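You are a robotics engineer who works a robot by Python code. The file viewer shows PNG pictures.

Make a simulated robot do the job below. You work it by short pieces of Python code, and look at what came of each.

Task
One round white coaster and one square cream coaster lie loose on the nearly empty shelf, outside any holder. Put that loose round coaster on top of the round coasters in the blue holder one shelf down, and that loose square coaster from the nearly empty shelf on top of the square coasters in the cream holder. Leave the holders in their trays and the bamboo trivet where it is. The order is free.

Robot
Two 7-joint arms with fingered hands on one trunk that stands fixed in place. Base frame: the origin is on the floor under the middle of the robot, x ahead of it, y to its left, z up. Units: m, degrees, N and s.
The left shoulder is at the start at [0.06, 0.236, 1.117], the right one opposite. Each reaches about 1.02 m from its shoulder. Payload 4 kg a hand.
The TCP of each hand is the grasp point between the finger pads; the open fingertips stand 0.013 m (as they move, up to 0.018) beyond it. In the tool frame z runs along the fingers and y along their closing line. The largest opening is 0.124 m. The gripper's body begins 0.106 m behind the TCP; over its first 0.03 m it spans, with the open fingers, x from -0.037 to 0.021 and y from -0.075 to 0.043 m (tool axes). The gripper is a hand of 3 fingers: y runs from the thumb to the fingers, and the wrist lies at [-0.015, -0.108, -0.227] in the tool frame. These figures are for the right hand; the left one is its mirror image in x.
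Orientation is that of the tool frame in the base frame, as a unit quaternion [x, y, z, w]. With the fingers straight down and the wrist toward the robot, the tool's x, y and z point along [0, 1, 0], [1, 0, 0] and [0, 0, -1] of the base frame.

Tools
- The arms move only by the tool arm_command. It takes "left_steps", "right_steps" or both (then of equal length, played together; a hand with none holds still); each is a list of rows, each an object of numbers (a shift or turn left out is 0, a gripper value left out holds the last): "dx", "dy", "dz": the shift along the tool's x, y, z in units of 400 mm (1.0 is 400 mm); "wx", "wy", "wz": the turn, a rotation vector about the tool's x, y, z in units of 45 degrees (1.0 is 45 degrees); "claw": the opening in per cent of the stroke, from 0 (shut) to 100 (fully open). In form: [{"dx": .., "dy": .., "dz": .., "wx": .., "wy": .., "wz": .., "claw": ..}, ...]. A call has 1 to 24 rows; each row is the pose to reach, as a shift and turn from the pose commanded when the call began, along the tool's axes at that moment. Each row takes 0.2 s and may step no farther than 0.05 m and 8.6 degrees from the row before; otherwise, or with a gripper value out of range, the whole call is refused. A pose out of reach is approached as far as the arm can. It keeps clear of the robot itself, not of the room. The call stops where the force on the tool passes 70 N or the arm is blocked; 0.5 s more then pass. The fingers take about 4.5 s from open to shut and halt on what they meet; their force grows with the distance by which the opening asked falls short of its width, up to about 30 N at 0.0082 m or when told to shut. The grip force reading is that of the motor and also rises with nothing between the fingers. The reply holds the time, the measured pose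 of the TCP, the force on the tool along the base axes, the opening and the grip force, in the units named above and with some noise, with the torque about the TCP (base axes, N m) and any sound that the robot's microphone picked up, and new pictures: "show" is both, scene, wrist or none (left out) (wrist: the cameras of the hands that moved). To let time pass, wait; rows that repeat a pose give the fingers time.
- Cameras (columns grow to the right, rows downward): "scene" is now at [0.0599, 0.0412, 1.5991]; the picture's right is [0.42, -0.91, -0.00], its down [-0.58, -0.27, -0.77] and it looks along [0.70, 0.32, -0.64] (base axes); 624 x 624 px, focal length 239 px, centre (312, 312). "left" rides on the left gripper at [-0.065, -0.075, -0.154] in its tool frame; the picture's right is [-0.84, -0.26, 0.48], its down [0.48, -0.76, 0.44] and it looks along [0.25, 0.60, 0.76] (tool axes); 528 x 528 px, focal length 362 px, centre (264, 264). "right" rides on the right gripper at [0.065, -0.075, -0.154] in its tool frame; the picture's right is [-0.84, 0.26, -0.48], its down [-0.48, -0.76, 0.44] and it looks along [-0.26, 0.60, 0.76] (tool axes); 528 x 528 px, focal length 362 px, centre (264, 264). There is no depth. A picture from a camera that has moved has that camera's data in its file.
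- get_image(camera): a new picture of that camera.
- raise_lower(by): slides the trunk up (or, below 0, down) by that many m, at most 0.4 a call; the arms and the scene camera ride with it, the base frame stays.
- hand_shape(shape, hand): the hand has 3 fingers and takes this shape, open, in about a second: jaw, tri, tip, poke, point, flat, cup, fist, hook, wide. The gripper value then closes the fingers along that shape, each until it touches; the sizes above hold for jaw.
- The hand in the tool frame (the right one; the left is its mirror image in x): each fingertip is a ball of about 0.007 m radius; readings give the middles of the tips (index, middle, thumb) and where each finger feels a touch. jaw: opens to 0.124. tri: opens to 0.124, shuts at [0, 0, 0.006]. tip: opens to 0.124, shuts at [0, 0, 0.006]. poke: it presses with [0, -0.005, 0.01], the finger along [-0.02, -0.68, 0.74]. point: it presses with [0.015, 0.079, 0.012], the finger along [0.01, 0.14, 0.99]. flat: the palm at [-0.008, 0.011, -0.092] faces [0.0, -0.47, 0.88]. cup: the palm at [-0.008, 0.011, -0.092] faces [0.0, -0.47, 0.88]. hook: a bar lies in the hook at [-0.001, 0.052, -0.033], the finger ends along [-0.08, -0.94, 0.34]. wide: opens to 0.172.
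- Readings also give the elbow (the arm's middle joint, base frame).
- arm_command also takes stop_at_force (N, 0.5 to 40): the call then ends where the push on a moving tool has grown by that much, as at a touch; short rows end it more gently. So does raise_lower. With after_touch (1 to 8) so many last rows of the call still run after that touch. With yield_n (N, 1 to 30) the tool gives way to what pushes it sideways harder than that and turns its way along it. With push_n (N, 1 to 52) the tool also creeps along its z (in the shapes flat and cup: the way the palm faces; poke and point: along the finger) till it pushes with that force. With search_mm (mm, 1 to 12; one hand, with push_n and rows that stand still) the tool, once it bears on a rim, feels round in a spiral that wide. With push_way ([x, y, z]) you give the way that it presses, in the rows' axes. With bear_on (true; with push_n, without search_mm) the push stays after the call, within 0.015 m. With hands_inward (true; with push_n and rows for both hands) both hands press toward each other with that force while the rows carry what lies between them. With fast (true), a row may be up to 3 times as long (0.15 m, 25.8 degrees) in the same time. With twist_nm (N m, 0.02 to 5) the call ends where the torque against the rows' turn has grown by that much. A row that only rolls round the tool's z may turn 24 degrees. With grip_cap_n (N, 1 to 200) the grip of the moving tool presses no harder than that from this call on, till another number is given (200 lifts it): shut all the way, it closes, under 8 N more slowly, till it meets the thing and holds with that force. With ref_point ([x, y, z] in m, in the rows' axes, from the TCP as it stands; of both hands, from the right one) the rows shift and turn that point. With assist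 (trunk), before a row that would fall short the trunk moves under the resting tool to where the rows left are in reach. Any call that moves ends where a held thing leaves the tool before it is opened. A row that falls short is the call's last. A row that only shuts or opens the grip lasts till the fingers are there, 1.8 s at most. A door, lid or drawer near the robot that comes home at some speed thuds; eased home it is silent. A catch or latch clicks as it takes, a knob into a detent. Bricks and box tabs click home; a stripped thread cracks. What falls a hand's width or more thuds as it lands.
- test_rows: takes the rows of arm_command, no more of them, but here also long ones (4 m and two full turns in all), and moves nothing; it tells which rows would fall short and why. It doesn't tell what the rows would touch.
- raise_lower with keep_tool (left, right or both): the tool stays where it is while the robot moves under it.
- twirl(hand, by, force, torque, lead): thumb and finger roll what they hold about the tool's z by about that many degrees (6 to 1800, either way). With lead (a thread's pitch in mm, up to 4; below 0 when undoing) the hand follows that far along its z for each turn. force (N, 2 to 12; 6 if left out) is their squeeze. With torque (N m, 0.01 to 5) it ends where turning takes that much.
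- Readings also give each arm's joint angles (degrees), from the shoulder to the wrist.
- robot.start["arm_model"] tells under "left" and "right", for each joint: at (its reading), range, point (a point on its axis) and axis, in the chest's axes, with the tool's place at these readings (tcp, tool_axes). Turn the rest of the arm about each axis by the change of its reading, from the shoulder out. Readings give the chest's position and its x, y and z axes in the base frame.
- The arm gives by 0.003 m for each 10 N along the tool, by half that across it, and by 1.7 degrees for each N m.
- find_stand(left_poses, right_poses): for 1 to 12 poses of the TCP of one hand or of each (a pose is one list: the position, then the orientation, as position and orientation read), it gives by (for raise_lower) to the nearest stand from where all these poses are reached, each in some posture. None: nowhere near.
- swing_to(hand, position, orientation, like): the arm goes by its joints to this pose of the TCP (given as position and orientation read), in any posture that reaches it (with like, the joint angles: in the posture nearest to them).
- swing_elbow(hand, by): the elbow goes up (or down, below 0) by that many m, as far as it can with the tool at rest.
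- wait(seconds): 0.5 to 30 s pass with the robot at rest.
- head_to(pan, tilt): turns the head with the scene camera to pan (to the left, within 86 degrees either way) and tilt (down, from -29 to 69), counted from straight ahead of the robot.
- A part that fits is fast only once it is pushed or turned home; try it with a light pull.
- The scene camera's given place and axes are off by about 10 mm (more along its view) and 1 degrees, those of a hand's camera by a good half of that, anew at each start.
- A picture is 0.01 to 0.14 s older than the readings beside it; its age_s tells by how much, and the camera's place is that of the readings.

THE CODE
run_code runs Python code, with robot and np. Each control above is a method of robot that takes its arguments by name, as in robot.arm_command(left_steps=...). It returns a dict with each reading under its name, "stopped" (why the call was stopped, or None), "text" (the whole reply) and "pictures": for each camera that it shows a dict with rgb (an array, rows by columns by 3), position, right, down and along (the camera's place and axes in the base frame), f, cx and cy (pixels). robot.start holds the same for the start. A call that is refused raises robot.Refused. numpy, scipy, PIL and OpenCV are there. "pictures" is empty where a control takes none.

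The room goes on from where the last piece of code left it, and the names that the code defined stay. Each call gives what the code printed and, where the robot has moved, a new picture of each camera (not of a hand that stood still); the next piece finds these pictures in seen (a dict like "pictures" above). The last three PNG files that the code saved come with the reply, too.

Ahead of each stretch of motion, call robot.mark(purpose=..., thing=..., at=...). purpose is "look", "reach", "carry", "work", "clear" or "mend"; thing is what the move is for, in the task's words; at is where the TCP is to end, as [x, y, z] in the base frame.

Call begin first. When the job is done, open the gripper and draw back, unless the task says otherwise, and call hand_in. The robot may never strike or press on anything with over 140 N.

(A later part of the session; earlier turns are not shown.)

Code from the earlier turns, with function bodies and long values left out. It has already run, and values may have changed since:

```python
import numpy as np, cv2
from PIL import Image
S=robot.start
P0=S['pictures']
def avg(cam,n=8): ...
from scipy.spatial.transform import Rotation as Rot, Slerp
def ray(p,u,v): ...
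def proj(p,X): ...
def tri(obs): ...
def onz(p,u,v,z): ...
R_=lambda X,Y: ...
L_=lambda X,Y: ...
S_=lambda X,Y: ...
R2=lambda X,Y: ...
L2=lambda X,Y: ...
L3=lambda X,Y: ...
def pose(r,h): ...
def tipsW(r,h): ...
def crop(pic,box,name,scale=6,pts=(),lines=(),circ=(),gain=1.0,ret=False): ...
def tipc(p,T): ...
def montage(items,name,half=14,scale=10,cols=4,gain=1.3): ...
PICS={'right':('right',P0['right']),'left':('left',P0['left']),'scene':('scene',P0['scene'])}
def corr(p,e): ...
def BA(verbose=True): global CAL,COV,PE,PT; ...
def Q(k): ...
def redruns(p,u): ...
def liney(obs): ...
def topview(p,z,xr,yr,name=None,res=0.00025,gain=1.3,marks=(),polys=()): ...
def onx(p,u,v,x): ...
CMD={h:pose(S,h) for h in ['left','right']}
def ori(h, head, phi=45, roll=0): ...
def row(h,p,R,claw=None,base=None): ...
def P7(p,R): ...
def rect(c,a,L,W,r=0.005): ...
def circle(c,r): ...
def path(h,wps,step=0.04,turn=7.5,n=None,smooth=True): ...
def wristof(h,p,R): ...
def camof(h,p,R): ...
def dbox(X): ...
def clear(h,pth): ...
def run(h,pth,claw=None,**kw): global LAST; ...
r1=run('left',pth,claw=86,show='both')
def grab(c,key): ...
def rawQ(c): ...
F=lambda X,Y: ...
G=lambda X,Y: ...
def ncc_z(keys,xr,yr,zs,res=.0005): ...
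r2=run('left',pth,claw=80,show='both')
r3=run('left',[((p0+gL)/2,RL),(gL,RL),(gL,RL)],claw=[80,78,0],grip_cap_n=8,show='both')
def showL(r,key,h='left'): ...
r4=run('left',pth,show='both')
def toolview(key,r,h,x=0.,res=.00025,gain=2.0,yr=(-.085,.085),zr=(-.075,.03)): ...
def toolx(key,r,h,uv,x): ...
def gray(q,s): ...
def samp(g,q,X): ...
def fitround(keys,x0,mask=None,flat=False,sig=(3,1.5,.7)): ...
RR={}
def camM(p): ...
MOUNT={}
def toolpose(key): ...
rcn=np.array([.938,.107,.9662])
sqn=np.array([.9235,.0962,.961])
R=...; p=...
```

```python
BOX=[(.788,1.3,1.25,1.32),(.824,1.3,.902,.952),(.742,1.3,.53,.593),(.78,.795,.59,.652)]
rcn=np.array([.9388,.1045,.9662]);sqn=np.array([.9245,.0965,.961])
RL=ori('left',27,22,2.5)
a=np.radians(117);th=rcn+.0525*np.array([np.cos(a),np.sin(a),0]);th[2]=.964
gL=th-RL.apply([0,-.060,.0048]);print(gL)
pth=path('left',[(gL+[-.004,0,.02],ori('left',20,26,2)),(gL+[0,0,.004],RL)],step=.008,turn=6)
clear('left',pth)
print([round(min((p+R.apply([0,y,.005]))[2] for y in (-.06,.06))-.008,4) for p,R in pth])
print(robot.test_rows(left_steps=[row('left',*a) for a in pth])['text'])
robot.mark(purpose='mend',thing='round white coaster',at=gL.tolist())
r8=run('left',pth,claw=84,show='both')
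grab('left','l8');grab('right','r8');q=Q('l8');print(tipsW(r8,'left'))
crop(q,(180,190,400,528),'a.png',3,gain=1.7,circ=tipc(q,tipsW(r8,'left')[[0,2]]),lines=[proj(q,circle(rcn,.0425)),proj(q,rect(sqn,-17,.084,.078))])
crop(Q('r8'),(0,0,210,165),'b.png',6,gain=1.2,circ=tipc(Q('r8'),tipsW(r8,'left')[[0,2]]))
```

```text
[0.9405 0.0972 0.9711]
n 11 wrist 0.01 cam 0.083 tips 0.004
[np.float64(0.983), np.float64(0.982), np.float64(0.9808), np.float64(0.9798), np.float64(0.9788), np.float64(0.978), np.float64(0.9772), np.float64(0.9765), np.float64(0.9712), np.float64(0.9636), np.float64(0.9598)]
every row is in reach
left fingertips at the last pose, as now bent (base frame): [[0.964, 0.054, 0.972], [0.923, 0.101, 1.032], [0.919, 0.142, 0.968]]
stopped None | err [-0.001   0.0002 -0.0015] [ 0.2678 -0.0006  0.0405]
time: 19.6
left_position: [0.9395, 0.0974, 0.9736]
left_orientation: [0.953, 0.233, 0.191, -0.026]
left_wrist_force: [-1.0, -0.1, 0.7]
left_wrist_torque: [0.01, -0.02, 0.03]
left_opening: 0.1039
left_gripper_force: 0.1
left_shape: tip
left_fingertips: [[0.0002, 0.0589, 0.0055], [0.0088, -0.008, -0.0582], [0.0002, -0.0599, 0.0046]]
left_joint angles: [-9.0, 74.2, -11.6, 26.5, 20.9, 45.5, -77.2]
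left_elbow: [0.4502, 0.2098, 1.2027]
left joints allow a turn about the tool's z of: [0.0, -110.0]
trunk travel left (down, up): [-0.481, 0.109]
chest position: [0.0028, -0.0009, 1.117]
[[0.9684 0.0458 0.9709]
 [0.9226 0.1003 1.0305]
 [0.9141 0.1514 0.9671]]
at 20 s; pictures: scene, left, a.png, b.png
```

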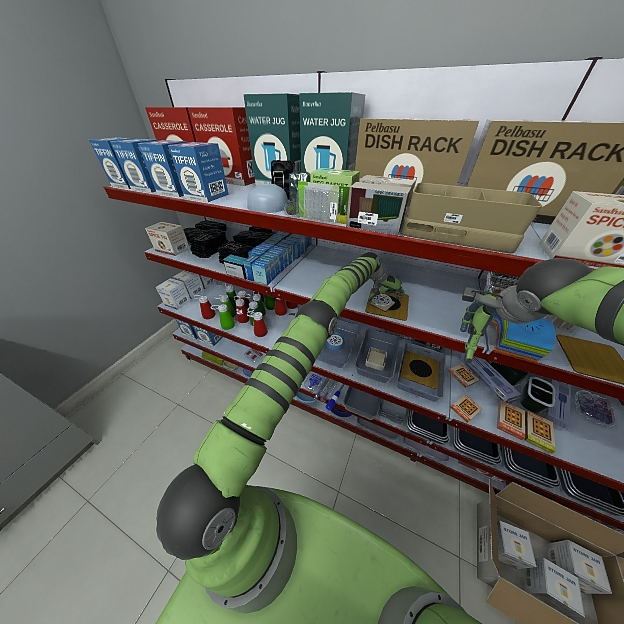

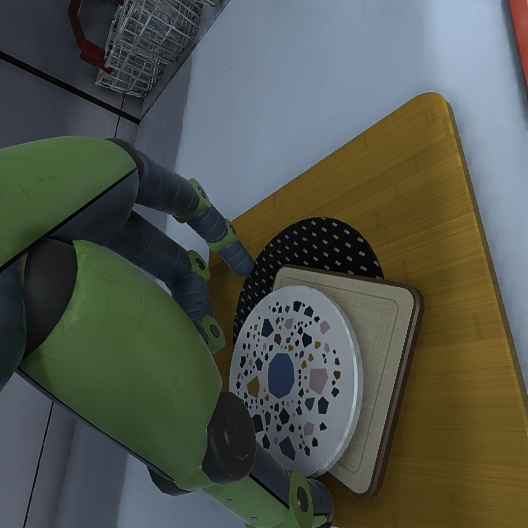

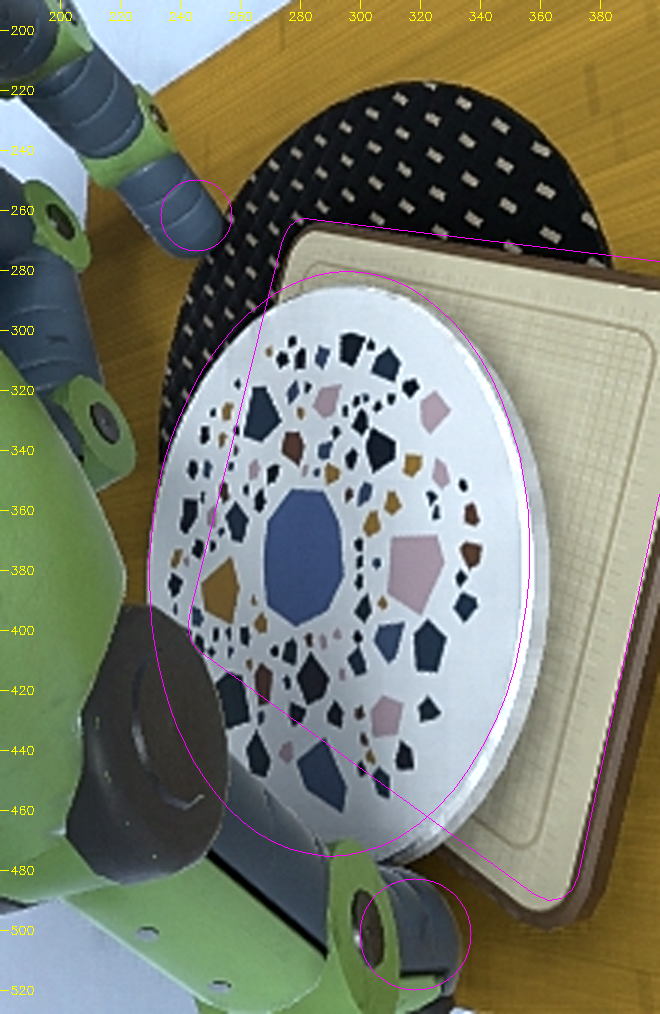

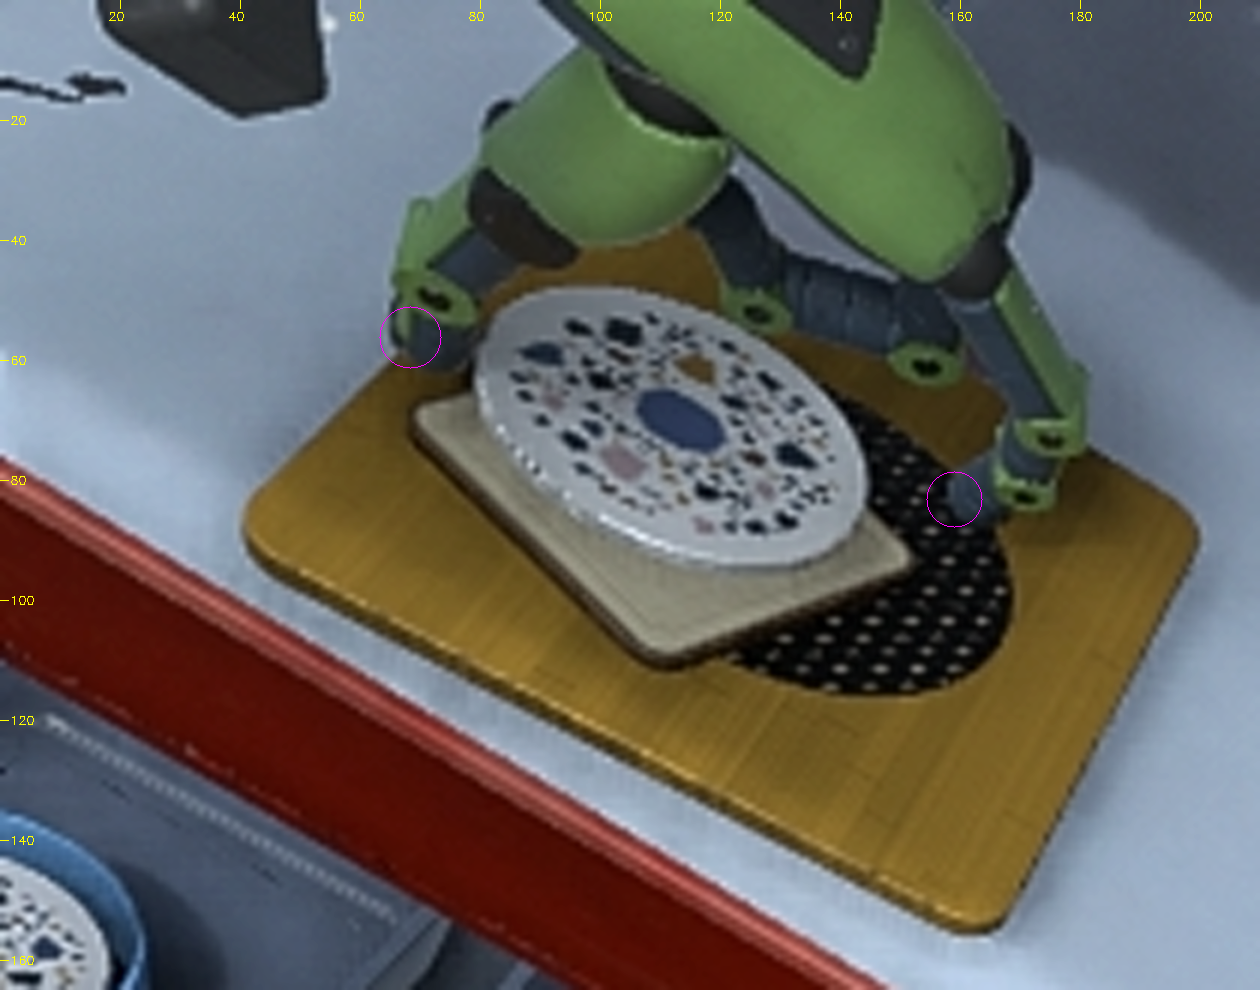

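```python
p0=CMD['left'][0]
robot.mark(purpose='mend',thing='round white coaster',at=gL.tolist())
r9=run('left',[(p0+[0,0,-d],RL) for d in np.arange(.001,.0066,.0006)],stop_at_force=2.5,show='wrist')
print(tipsW(r9,'left'))
grab('right','r9');crop(Q('r9'),(40,10,200,130),'b.png',7,gain=1.4)
```

```text
stopped stopped in row 10 (left hand): the force on the tool changed by as much as was asked; the commanded pose now lies on the row's line, as far along as the tool got | err [-0.0006 -0.      0.0024] [0.4863 0.0528 0.0841]
time: 22.2
left_position: [0.9399, 0.0972, 0.9711]
left_orientation: [0.953, 0.233, 0.191, -0.028]
left_wrist_force: [-0.2, -0.1, 0.8]
left_wrist_torque: [0.11, -0.01, 0.01]
left_opening: 0.1051
left_gripper_force: 0.1
left_shape: tip
left_fingertips: [[0.0002, 0.0589, 0.0055], [0.0088, -0.008, -0.0582], [0.0018, -0.0602, 0.0038]]
left_touch: [-, -, [-0.0029, -0.0669, 0.0107]]
left_joint angles: [-9.0, 74.6, -11.6, 26.2, 20.7, 45.5, -77.1]
left_elbow: [0.4511, 0.2105, 1.2001]
left joints allow a turn about the tool's z of: [0.0, -110.0]
trunk travel left (down, up): [-0.481, 0.109]
chest position: [0.0027, -0.0009, 1.117]
stopped in row 10 (left hand): the force on the tool changed by as much as was asked; the commanded pose now lies on the row's line, as far along as the tool got
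[[0.9688 0.0457 0.9682]
 [0.923  0.0998 1.028 ]
 [0.9153 0.1521 0.9661]]
at 22 s; pictures: scene, left, b.png
```

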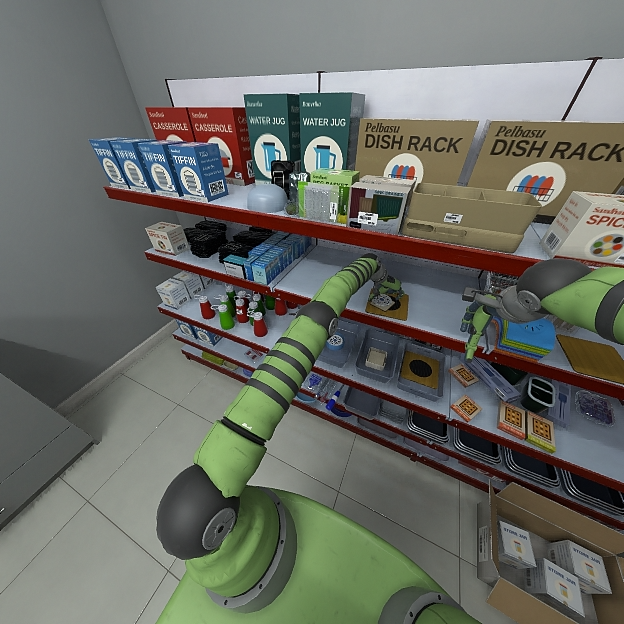

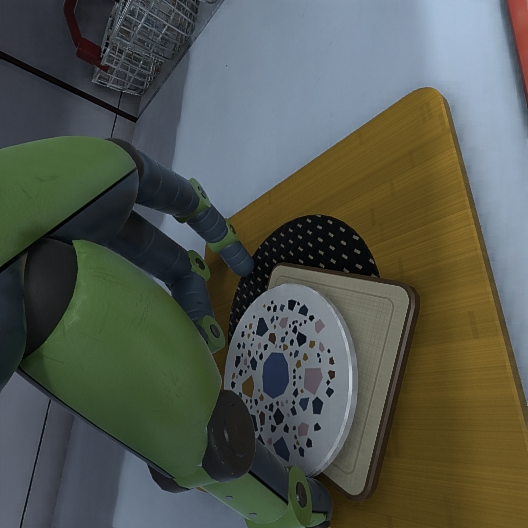

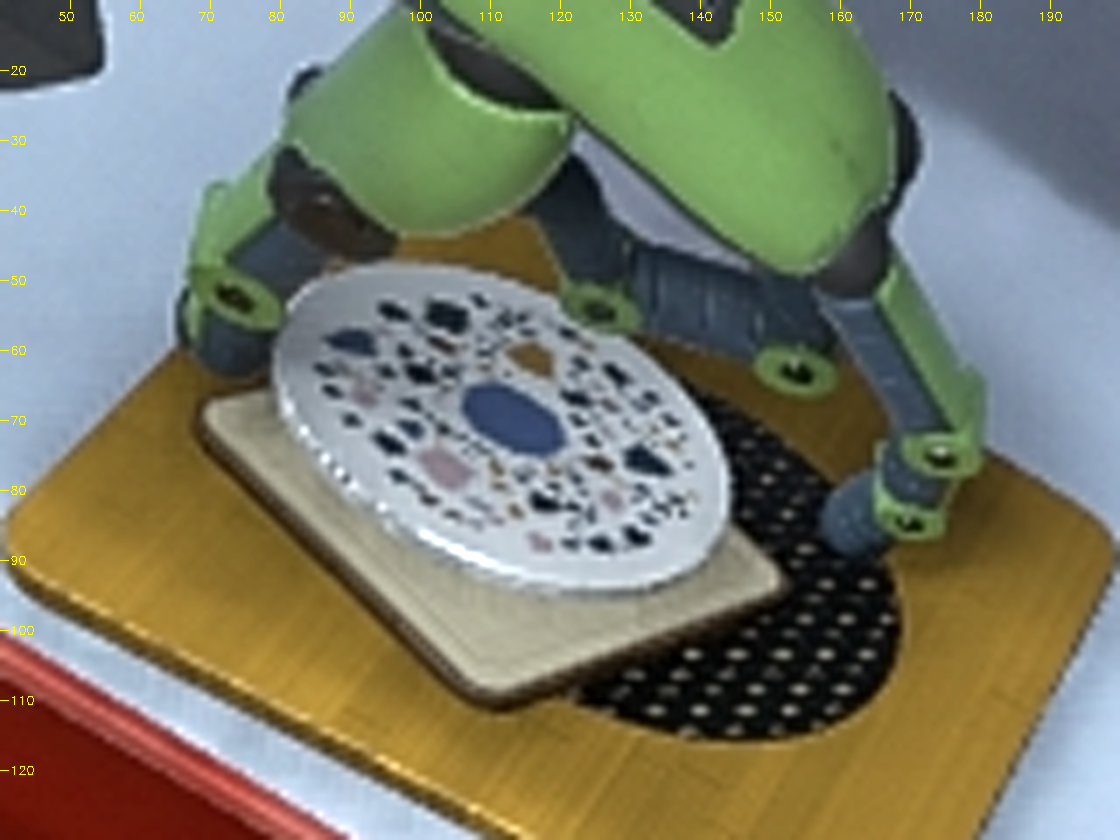

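```python
CMD['left']=(np.array([p0[0],p0[1],.9711]),RL)
r10=run('left',[CMD['left']],claw=60,grip_cap_n=2,show='wrist')
showL(r10,'l10')
grab('right','r10');crop(Q('r10'),(40,10,200,130),'b.png',7,gain=1.4)
```

```text
stopped None | err [-0.0005 -0.0002  0.0005] [ 0.2678 -0.0006  0.0405]
time: 23.6
left_position: [0.94, 0.097, 0.9716]
left_orientation: [0.953, 0.233, 0.191, -0.026]
left_wrist_force: [0.1, -0.1, 2.6]
left_mean force: [-0.14, 0.03, 2.65]
left_wrist_torque: [0.07, 0.01, -0.02]
left_opening: 0.0853
left_gripper_force: 2.3
left_shape: tip
left_fingertips: [[0.0004, 0.0465, 0.0048], [0.0084, -0.0074, -0.0623], [0.0006, -0.055, 0.0061]]
left_touch: [[0.0003, 0.0401, 0.0066], -, [-0.0016, -0.0486, 0.0071]]
left_joint angles: [-9.0, 74.6, -11.6, 26.2, 20.7, 45.5, -77.1]
left_elbow: [0.4511, 0.2105, 1.2001]
left joints allow a turn about the tool's z of: [0.0, -110.0]
trunk travel left (down, up): [-0.481, 0.109]
chest position: [0.0027, -0.001, 1.117]
[[0.9631 0.0565 0.9691]
 [0.9216 0.0986 1.0321]
 [0.9177 0.1471 0.964 ]]
at 24 s; pictures: scene, left, a.png, b.png
```

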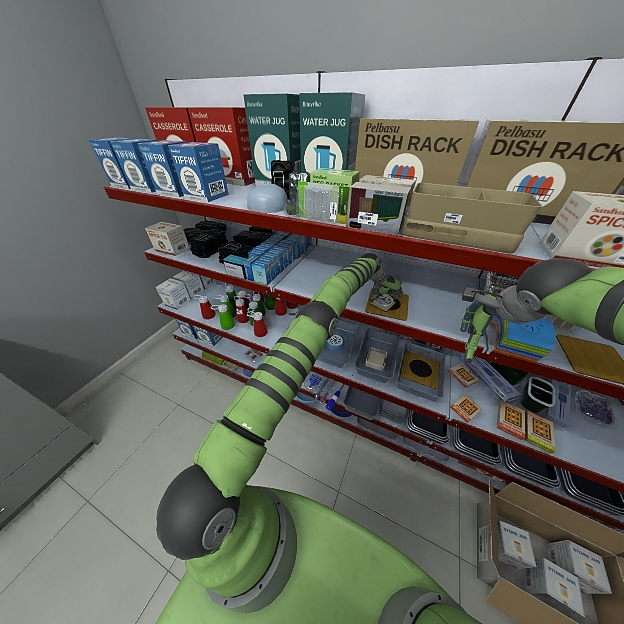

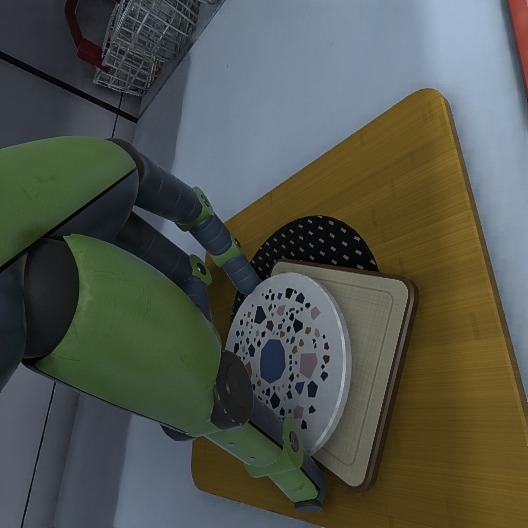

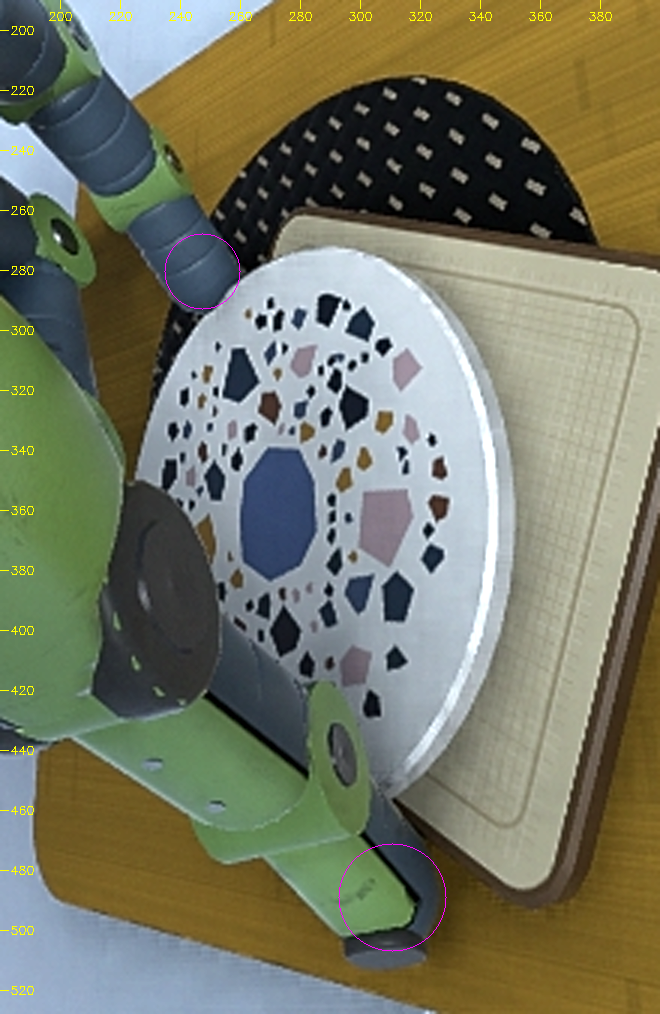

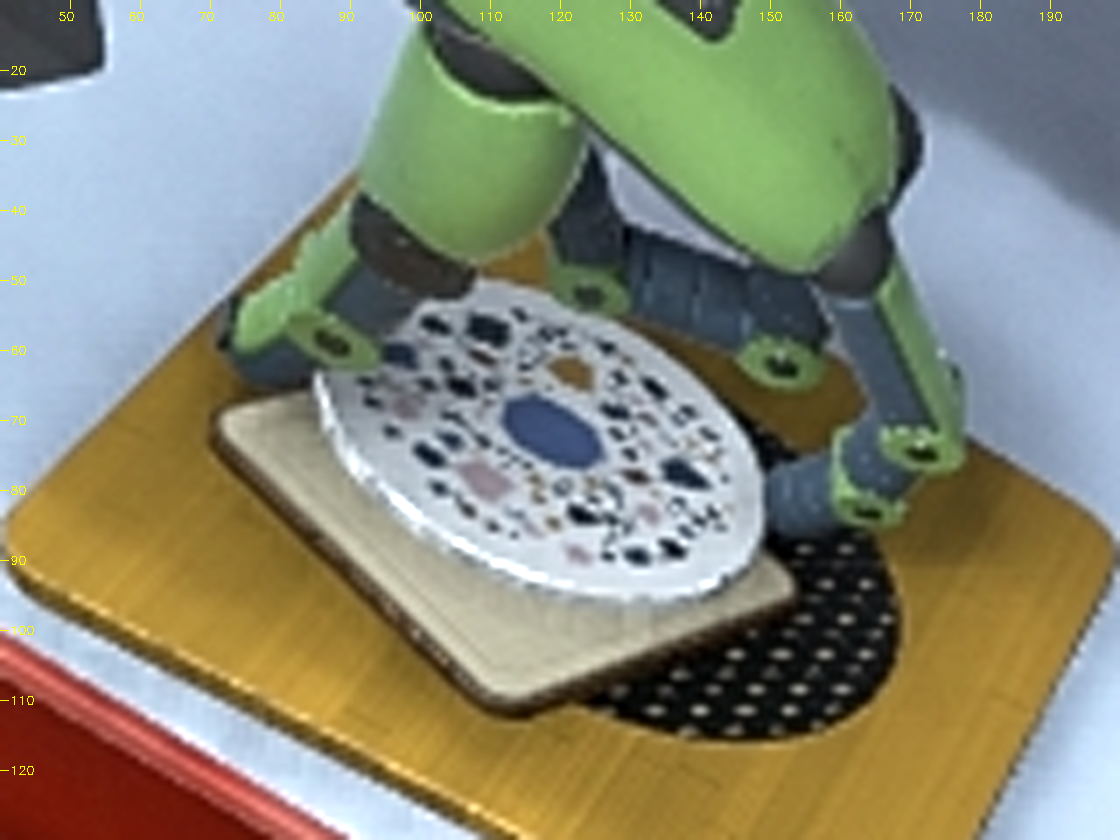

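```python
p0=CMD['left'][0]
robot.mark(purpose='carry',thing='round white coaster',at=(p0+[0,0,.011]).tolist())
r11=run('left',[(p0+[0,0,d],RL) for d in [0,.0005,.0015,.003,.0055,.008,.010,.011,.011]],grip_cap_n=3.5,show='wrist')
showL(r11,'l11')
grab('right','r11');crop(Q('r11'),(40,10,200,130),'b.png',7,gain=1.4)
```

```text
stopped stopped in row 9 (left hand): the held thing left the tool; the commanded pose is now the measured one | err [-0.0013  0.001  -0.0006] [ 0.1586 -0.0273  0.0186]
time: 25.7
left_position: [0.9392, 0.0982, 0.9815]
left_orientation: [0.953, 0.233, 0.191, -0.025]
left_wrist_force: [1.0, 0.4, 0.3]
left_wrist_torque: [0.03, -0.03, -0.03]
left_opening: 0.0766
left_gripper_force: 0.2
left_shape: tip
left_fingertips: [[0.0003, 0.0427, 0.0045], [0.0089, -0.0082, -0.0599], [0.0, -0.0486, 0.0043]]
left_joint angles: [-9.1, 74.1, -11.6, 25.8, 20.6, 46.3, -76.7]
left_elbow: [0.4544, 0.2049, 1.2056]
left joints allow a turn about the tool's z of: [0.0, -110.0]
trunk travel left (down, up): [-0.481, 0.109]
chest position: [0.0029, -0.0009, 1.117]
stopped in row 9 (left hand): the held thing left the tool; the commanded pose is now the measured one
[[0.9604 0.0609 0.9792]
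 [0.9216 0.1012 1.04  ]
 [0.9187 0.142  0.9755]]
at 26 s; pictures: scene, left, a.png, b.png
```

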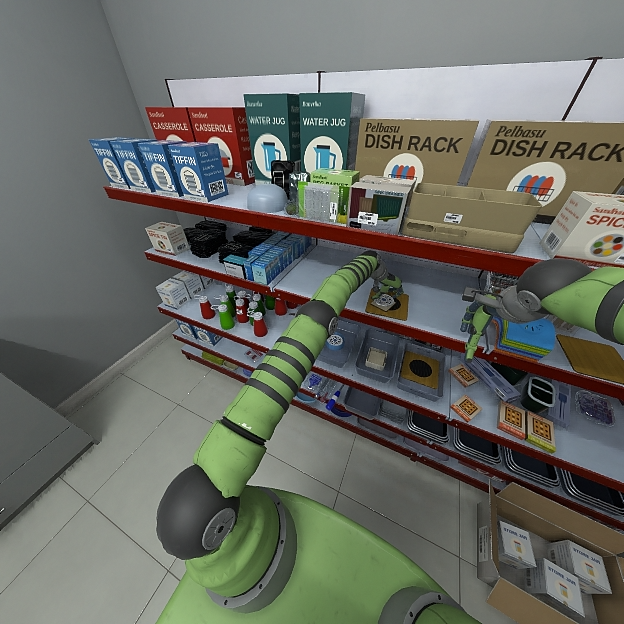

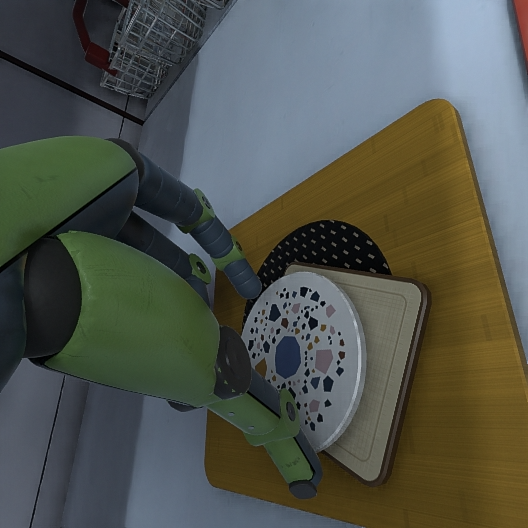

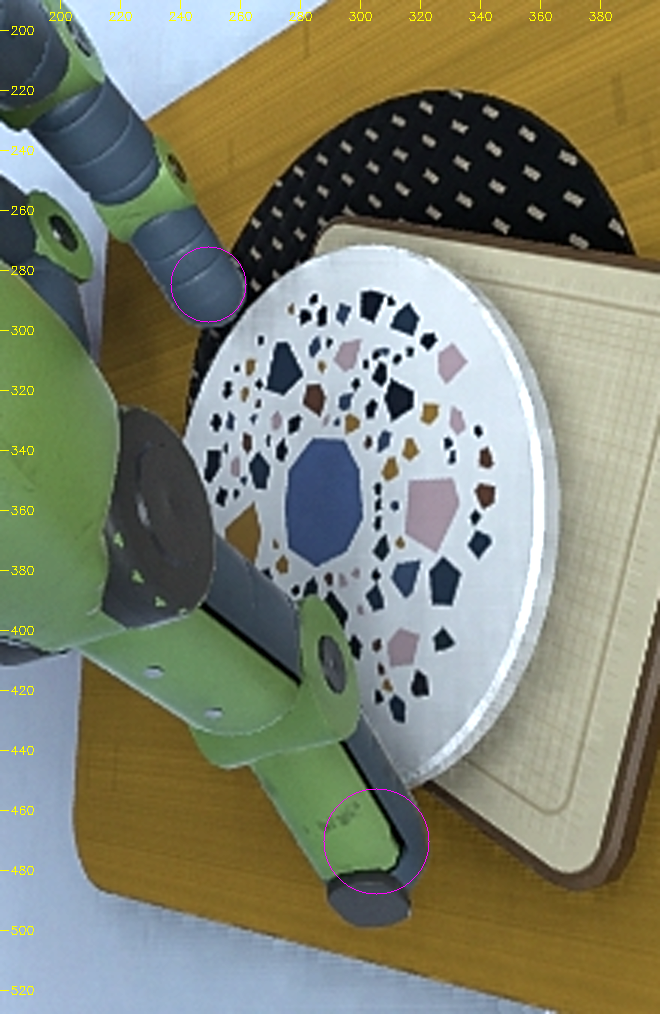

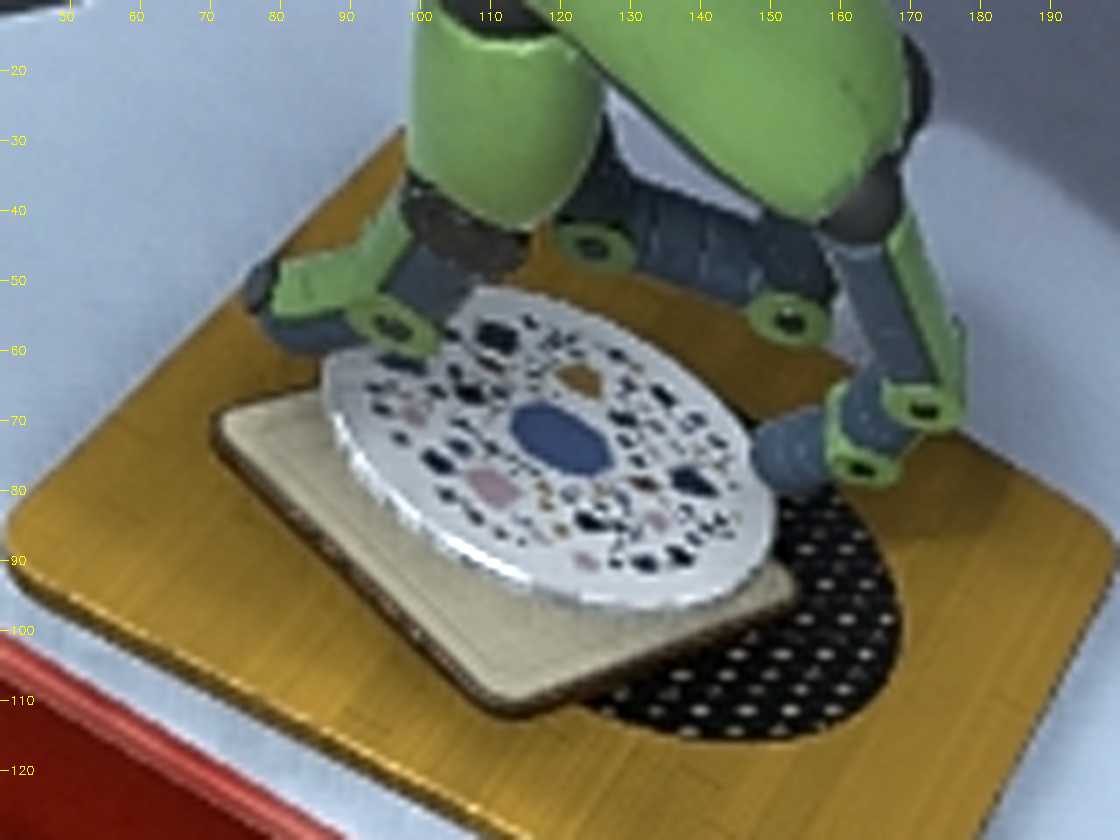

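```python
Image.fromarray(np.vstack([np.hstack([topview(Q(k),z,(.86,1.0),(.03,.17),res=.00028,gain=1.3,polys=[pl]) for k in ['l11','r11']]) for z,pl in [(.9662,circle((.942,.097,0),.0425)),(.961,rect((.925,.095,0),-17,.084,.078))]])).save('a.png')
robot.mark(purpose='mend',thing='round white coaster',at=CMD['right'][0].tolist())
LAST=r12=robot.hand_shape(shape='flat',hand='right')
print(LAST['text'])
grab('right','r12');crop(Q('r12'),(0,0,528,528),'b.png',2,circ=tipc(Q('r12'),tipsW(r12,'right')))
```

```text
time: 26.6
left_position: [0.9391, 0.0979, 0.9818]
left_orientation: [0.953, 0.233, 0.191, -0.025]
left_wrist_force: [-0.4, -0.4, 0.8]
left_wrist_torque: [0.01, 0.0, -0.02]
left_opening: 0.0747
left_gripper_force: 0.0
left_shape: tip
left_fingertips: [[-0.0007, 0.044, 0.0055], [0.0095, -0.008, -0.0579], [-0.0002, -0.046, 0.0055]]
left_joint angles: [-9.2, 74.0, -11.6, 25.9, 20.6, 46.2, -76.7]
left_elbow: [0.4544, 0.2049, 1.2056]
right_position: [0.5505, -0.1358, 1.1883]
right_orientation: [0.707, 0.707, 0.0, -0.001]
right_wrist_force: [-0.2, 0.2, -0.8]
right_wrist_torque: [0.02, 0.0, 0.01]
right_opening: 0.1183
right_gripper_force: 0.0
right_shape: flat
right_fingertips: [[0.0111, 0.1165, -0.021], [-0.0109, 0.1262, -0.0129], [0.0579, 0.0746, -0.0517]]
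right_joint angles: [-28.9, 5.2, -3.6, 112.9, -47.3, 43.0, 48.9]
right_elbow: [0.1302, -0.3401, 1.4991]
trunk travel left (down, up): [-0.481, 0.109]
chest position: [0.0029, -0.0009, 1.117]
chest axes: [[1.0, 0.0, -0.0025], [0.0, 1.0, 0.0002], [0.0025, -0.0002, 1.0]]
head pan, tilt: [24.8, 39.8]
at 27 s; pictures: scene, right, a.png, b.png
```

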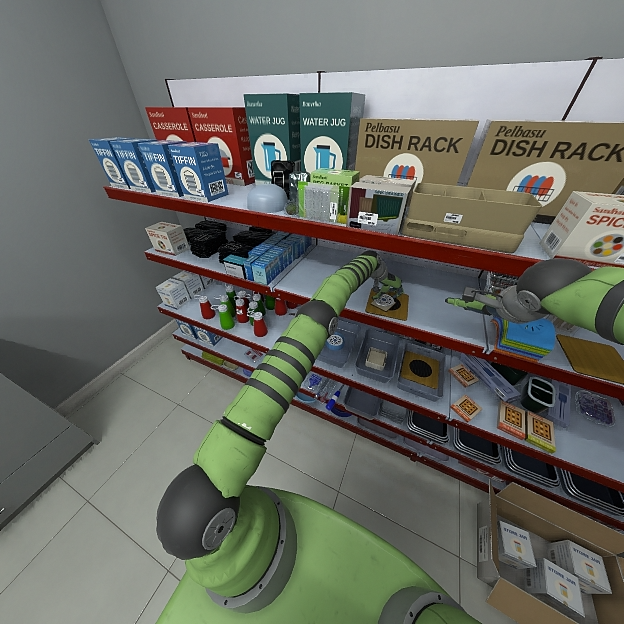

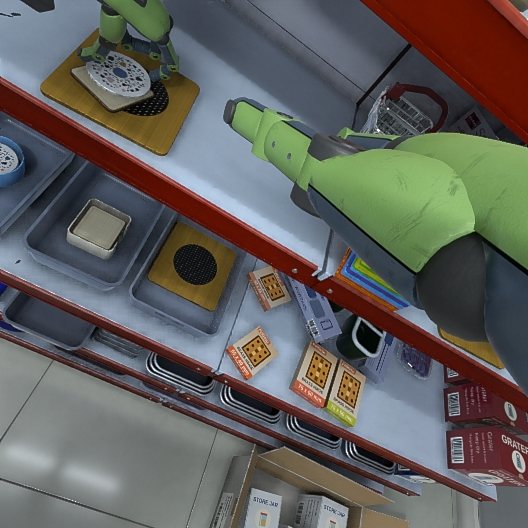

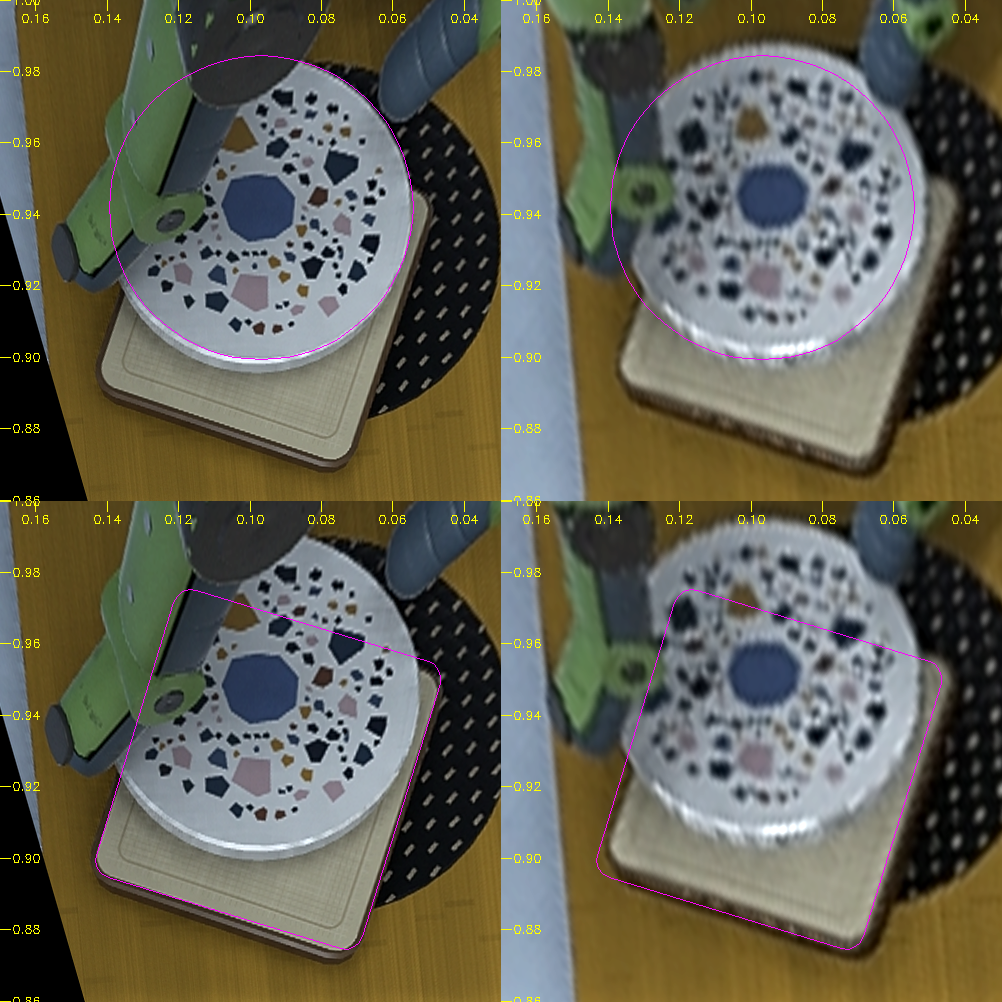

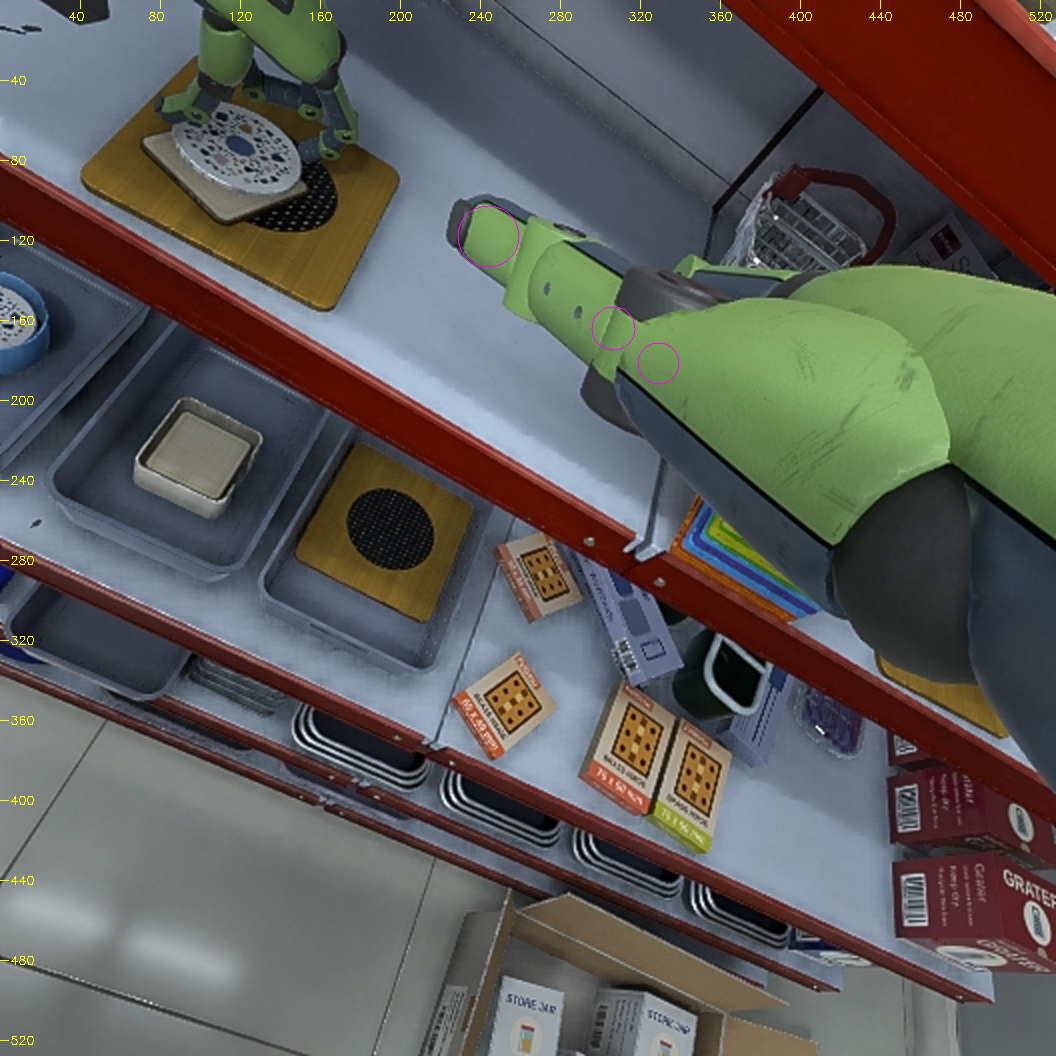

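```python
SG={'right':1,'left':-1}
MT={'right':np.array([-.0109,.1262,-.0129]),'left':np.array([.0109,.1262,-.0129])}
WR={'right':np.array([-.015,-.108,-.227]),'left':np.array([.015,-.108,-.227])}
def flatori(h,e=32,yaw=20,pron=12):
    s=SG[h];ft=np.array([0,.883,.47]);ft/=np.linalg.norm(ft);xt=np.array([1.,0,0])
    e=np.radians(e);f=np.array([np.cos(e),0,-np.sin(e)]);x=s*np.array([np.sin(e),0,np.cos(e)])
    R=Rot.from_matrix(np.stack([x,f,np.cross(x,f)],1)@np.stack([xt,ft,np.cross(xt,ft)],1).T)
    return Rot.from_euler('z',s*yaw,degrees=True)*Rot.from_rotvec(-s*np.radians(pron)*f)*R
def frame(H,roll=0,pitch=0): return Rot.from_euler('ZYX',[H,pitch,roll],degrees=True)
def handat(h,c,F,half,off=(0,0,0)):
    R=F*flatori(h);return np.array(c)+F.apply(np.array([0,-SG[h]*half,0])+off)-R.apply(MT[h]),R
def pathref(h,wps,ref,**kw):
    keep=CMD[h];CMD[h]=(keep[0]+keep[1].apply(ref),keep[1])
    o=path(h,[(p+R.apply(ref),R) for p,R in wps],**kw);CMD[h]=keep
    return [(p-R.apply(ref),R) for p,R in o]
def rows2(P): return {h+'_steps':[row(h,*a) for a in P[h]] for h in P}
def steps(P):
    for h in P:
        L=[CMD[h]]+P[h];print(h,'max step',round(max(np.linalg.norm(a[0]-b[0]) for a,b in zip(L,L[1:])),4),round(max(np.degrees((a[1].inv()*b[1]).magnitude()) for a,b in zip(L,L[1:])),1))
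rcn=np.array([.9425,.0965,.9662]);sqn=np.array([.925,.095,.961]);F0=frame(-17)
for h in SG:
    p,R=handat(h,rcn,F0,.0495);print(h,p,'wrist',wristof(h,p,R),'cam',camof(h,p,R),'palm normal',R.apply([0,-.47,.883]))
cs=rcn+F0.apply([-.11,0,.065])
ST={h:handat(h,cs,F0,.072) for h in SG}
CMD['left']=pose(r12,'left')
R1=ori('left',35,25,4);w1=np.array([.72,.22,1.212])
PL=pathref('left',[(w1-R1.apply(WR['left']),R1),ST['left']],WR['left'],n=24,step=.028,turn=7)
PR=pathref('right',[ST['right']],WR['right'],n=24)
P={'left':PL,'right':PR};steps(P)
for h in P: clear(h,P[h])
def hpts(h,p,R,flat):
    s=SG[h];L=[WR[h],[.065*s,-.075,-.154],[-.008*s,0,-.1]]+([MT[h],[.058*s,.075,-.052]] if flat else [[0,.05,0],[0,-.05,0]])
    return p+R.apply(L)
print('hand-hand',[round(float(np.min(np.linalg.norm(hpts('left',*a,False)[:,None]-hpts('right',*b,True)[None],axis=2))),3) for a,b in zip(PL,PR)])
print('left low',[hpts('left',*a,False)[3:,[0,2]].round(3).tolist() for a in PL[:12]])
print(robot.test_rows(**rows2(P))['text'])
hb=np.array([.935,.295,.645]);hq=np.array([.909,.058,.64])
for c,H in [(hb,10),(hb,18),(hq,1.5),(rcn,-17)]:
    print(robot.find_stand(**{h+'_poses':[P7(*handat(h,c,frame(H),.0495))] for h in SG})['text'])
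print(robot.find_stand(**{h+'_poses':[P7(*handat(h,c,frame(H),.0495)) for c,H in [(hb,10),(hq,1.5),(rcn,-17)]] for h in SG})['text'])
```

```text
right [0.8329 0.1157 1.0186] wrist [ 0.6784 -0.0421  1.1396] cam [0.7648 0.027  1.1637] palm normal [-0.1613  0.9713 -0.1764]
left [0.8409 0.1419 1.0186] wrist [0.8011 0.3591 1.1396] cam [0.834  0.2535 1.1637] palm normal [-0.6769 -0.7151 -0.1764]
left max step 0.0281 6.1
right max step 0.0172 3.4
n 24 wrist 0.009 cam 0.027 tips 0.014
n 24 wrist 0.184 cam 0.107 tips 0.109
hand-hand [0.286, 0.269, 0.25, 0.237, 0.229, 0.223, 0.213, 0.204, 0.197, 0.191, 0.187, 0.185, 0.185, 0.187, 0.187, 0.174, 0.163, 0.153, 0.145, 0.139, 0.136, 0.135, 0.136, 0.137]
left low [[[0.953, 0.987], [0.907, 0.982]], [[0.936, 0.992], [0.887, 0.987]], [[0.914, 0.999], [0.863, 0.994]], [[0.896, 1.005], [0.843, 0.999]], [[0.887, 1.01], [0.831, 1.003]], [[0.881, 1.009], [0.822, 1.002]], [[0.871, 1.006], [0.807, 0.997]], [[0.861, 1.003], [0.792, 0.993]], [[0.851, 1.001], [0.778, 0.991]], [[0.841, 1.0], [0.765, 0.991]], [[0.832, 1.0], [0.752, 0.992]], [[0.824, 1.001], [0.74, 0.995]]]
every row is in reach
left fingertips at the last pose, as now bent (base frame): [[0.782, 0.186, 1.064], [0.749, 0.251, 1.102], [0.699, 0.196, 1.098]]
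right fingertips at the last pose, as now bent (base frame): [[0.816, 0.062, 1.057], [0.815, 0.058, 1.032], [0.799, 0.063, 1.124]]
by: None
by: None
by: -0.3
by: None
by: None
at 27 s; pictures: scene
```

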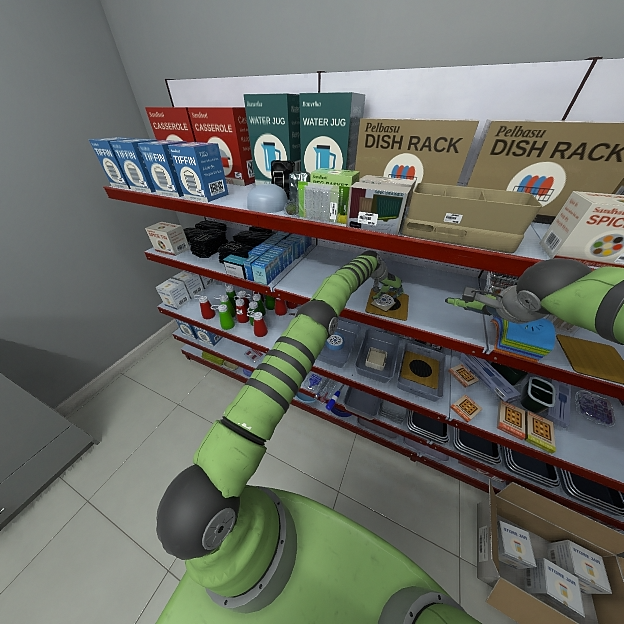

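```python
SH={'left':np.array([.061,.235,1.117]),'right':np.array([.061,-.237,1.117])}
for e,yaw in [(32,20),(30,12),(27,10)]:
  flatori.__defaults__=(e,yaw,12)
  for nm,c,H,dz in [('blue',hb,10,-.3),('blue',hb,0,-.3),('cream',hq,1.5,-.3),('round',rcn,-17,0)]:
    o=[]
    for h in SG:
        p,R=handat(h,c,frame(H),.0495);o.append((h,round(float(np.linalg.norm(wristof(h,p,R)-SH[h]-[0,0,dz])),3),robot.find_stand(**{h+'_poses':[P7(p,R)]})['text']))
    print(e,yaw,nm,H,o,robot.find_stand(**{h+'_poses':[P7(*handat(h,c,frame(H),.0495))] for h in SG})['text'],'cams',np.linalg.norm(camof('left',*handat('left',c,frame(H),.046))-camof('right',*handat('right',c,frame(H),.046))).round(3))
print(np.linalg.norm(wristof('left',*CMD['left'])-SH['left']))
```

```text
32 20 blue 10 [('right', 0.759, 'by: None'), ('left', 0.669, 'by: -0.3')] by: None cams 0.23
32 20 blue 0 [('right', 0.736, 'by: None'), ('left', 0.715, 'by: -0.3')] by: None cams 0.23
32 20 cream 1.5 [('right', 0.646, 'by: -0.3'), ('left', 0.631, 'by: -0.3')] by: -0.3 cams 0.23
32 20 round -17 [('right', 0.648, 'by: 0.0'), ('left', 0.751, 'by: None')] by: None cams 0.23
30 12 blue 10 [('right', 0.74, 'by: None'), ('left', 0.639, 'by: -0.3')] by: None cams 0.19
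30 12 blue 0 [('right', 0.727, 'by: -0.2'), ('left', 0.68, 'by: -0.3')] by: -0.2 cams 0.19
30 12 cream 1.5 [('right', 0.624, 'by: -0.3'), ('left', 0.605, 'by: -0.2')] by: -0.3 cams 0.19
30 12 round -17 [('right', 0.644, 'by: 0.0'), ('left', 0.714, 'by: 0.0')] by: 0.0 cams 0.19
27 10 blue 10 [('right', 0.731, 'by: -0.3'), ('left', 0.626, 'by: -0.3')] by: -0.3 cams 0.182
27 10 blue 0 [('right', 0.72, 'by: -0.3'), ('left', 0.666, 'by: -0.3')] by: -0.3 cams 0.182
27 10 cream 1.5 [('right', 0.614, 'by: -0.3'), ('left', 0.594, 'by: -0.2')] by: -0.3 cams 0.182
27 10 round -17 [('right', 0.639, 'by: 0.0'), ('left', 0.7, 'by: 0.0')] by: 0.0 cams 0.182
0.7679290169811194
at 27 s; pictures: scene
```

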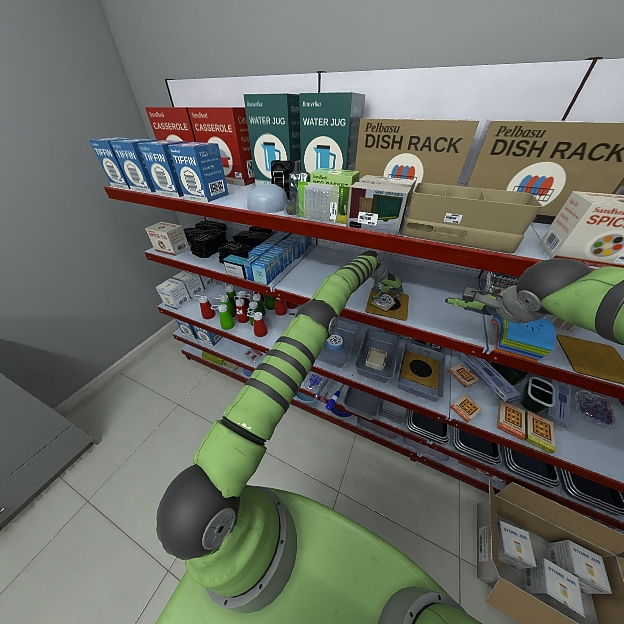

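```python
flatori.__defaults__=(30,15,12)
def run2(P,quiet=False,**kw):
    global LAST
    r=robot.arm_command(**rows2(P),**kw);LAST=r
    print('t',r['time'],'stopped',r['stopped'],'chest',r['chest position'])
    for h in P:
        CMD[h]=pose(r,h) if r['stopped'] else P[h][-1]
    rep(r);return r
def rep(r):
    for h in ['left','right']:
        p,R=pose(r,h)
        print(h,'err',p-CMD[h][0],(R*CMD[h][1].inv()).as_rotvec(degrees=True).round(2),'tipW',tipsW(r,h)[1],'tipT',r[h+'_fingertips'][1])
        print('    F',r[h+'_wrist_force'],'mean',r.get(h+'_mean force'),'T',r[h+'_wrist_torque'],'touch',r.get(h+'_touch'),'J',r[h+'_joint angles'],'elbow',r[h+'_elbow'])
    for l in r['text'].split('\n'):
        if not l.startswith(('left_','right_','chest','head','time','trunk','left joints','right joints')): print('  >',l)
ST={h:handat(h,cs,F0,.072) for h in SG}
R1=ori('left',30,27,4);w1=np.array([.72,.22,1.208])
PL=pathref('left',[(w1-R1.apply(WR['left']),R1),ST['left']],WR['left'],n=24,step=.028,turn=7)
PR=pathref('right',[ST['right']],WR['right'],n=24)
P={'left':PL,'right':PR};steps(P)
for h in P: clear(h,P[h])
t=robot.test_rows(**rows2(P))['text'];print(t)
if t.startswith('every'):
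    robot.mark(purpose='mend',thing='round white coaster',at=ST['left'][0].tolist())
    r13=run2(P)
    if not r13['stopped']:
        LAST=r13=robot.hand_shape(shape='flat',hand='left');rep(r13);print(r13['left_fingertips'],r13['right_fingertips'])
```

```text
left max step 0.0276 6.4
right max step 0.018 3.5
n 24 wrist 0.01 cam 0.043 tips 0.013
n 24 wrist 0.198 cam 0.116 tips 0.106
every row is in reach
left fingertips at the last pose, as now bent (base frame): [[0.782, 0.18, 1.062], [0.743, 0.243, 1.097], [0.698, 0.184, 1.094]]
right fingertips at the last pose, as now bent (base frame): [[0.816, 0.062, 1.057], [0.815, 0.059, 1.032], [0.796, 0.064, 1.123]]
t 32.7 stopped None chest [0.0025, 0.0017, 1.1166]
left err [ 0.0001 -0.0009 -0.0029] [-0.05  0.25  0.05] tipW [0.7422 0.242  1.0951] tipT [0.0095, -0.008, -0.0579]
    F [0.7, 0.2, 0.5] mean None T [0.03, 0.03, 0.01] touch None J [5.0, 40.6, -10.6, 79.1, 56.3, 54.7, -16.7] elbow [0.3471, 0.3627, 1.364]
right err [ 0.0002 -0.0005  0.0005] [-0.05  0.02  0.1 ] tipW [0.8196 0.0496 1.0311] tipT [-0.0119, 0.1336, -0.02]
    F [0.4, 0.5, 0.4] mean None T [0.01, 0.01, -0.02] touch None J [-53.5, 48.2, -37.9, 101.9, -30.9, -15.5, 128.9] elbow [0.2673, -0.0921, 1.4288]
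left err [ 0.0002 -0.0009 -0.0029] [-0.05  0.25  0.05] tipW [0.8617 0.2    1.028 ] tipT [0.0111, 0.1292, -0.0166]
    F [0.1, -0.3, 0.7] mean None T [0.02, 0.0, 0.03] touch None J [5.0, 40.6, -10.6, 79.1, 56.4, 54.7, -16.7] elbow [0.3471, 0.3627, 1.364]
right err [ 0.0002 -0.0005  0.0005] [-0.05  0.02  0.1 ] tipW [0.8196 0.0496 1.0311] tipT [-0.0119, 0.1336, -0.02]
    F [0.2, -0.1, -0.7] mean None T [-0.02, -0.01, 0.03] touch None J [-53.5, 48.2, -37.9, 101.9, -30.9, -15.5, 128.9] elbow [0.2667, -0.094, 1.4276]
[[-0.0123, 0.1188, -0.024], [0.0111, 0.1292, -0.0166], [-0.055, 0.0764, -0.0522]] [[0.0122, 0.12, -0.0253], [-0.0119, 0.1336, -0.02], [0.0478, 0.0805, -0.054]]
at 34 s; pictures: scene, right, left
```

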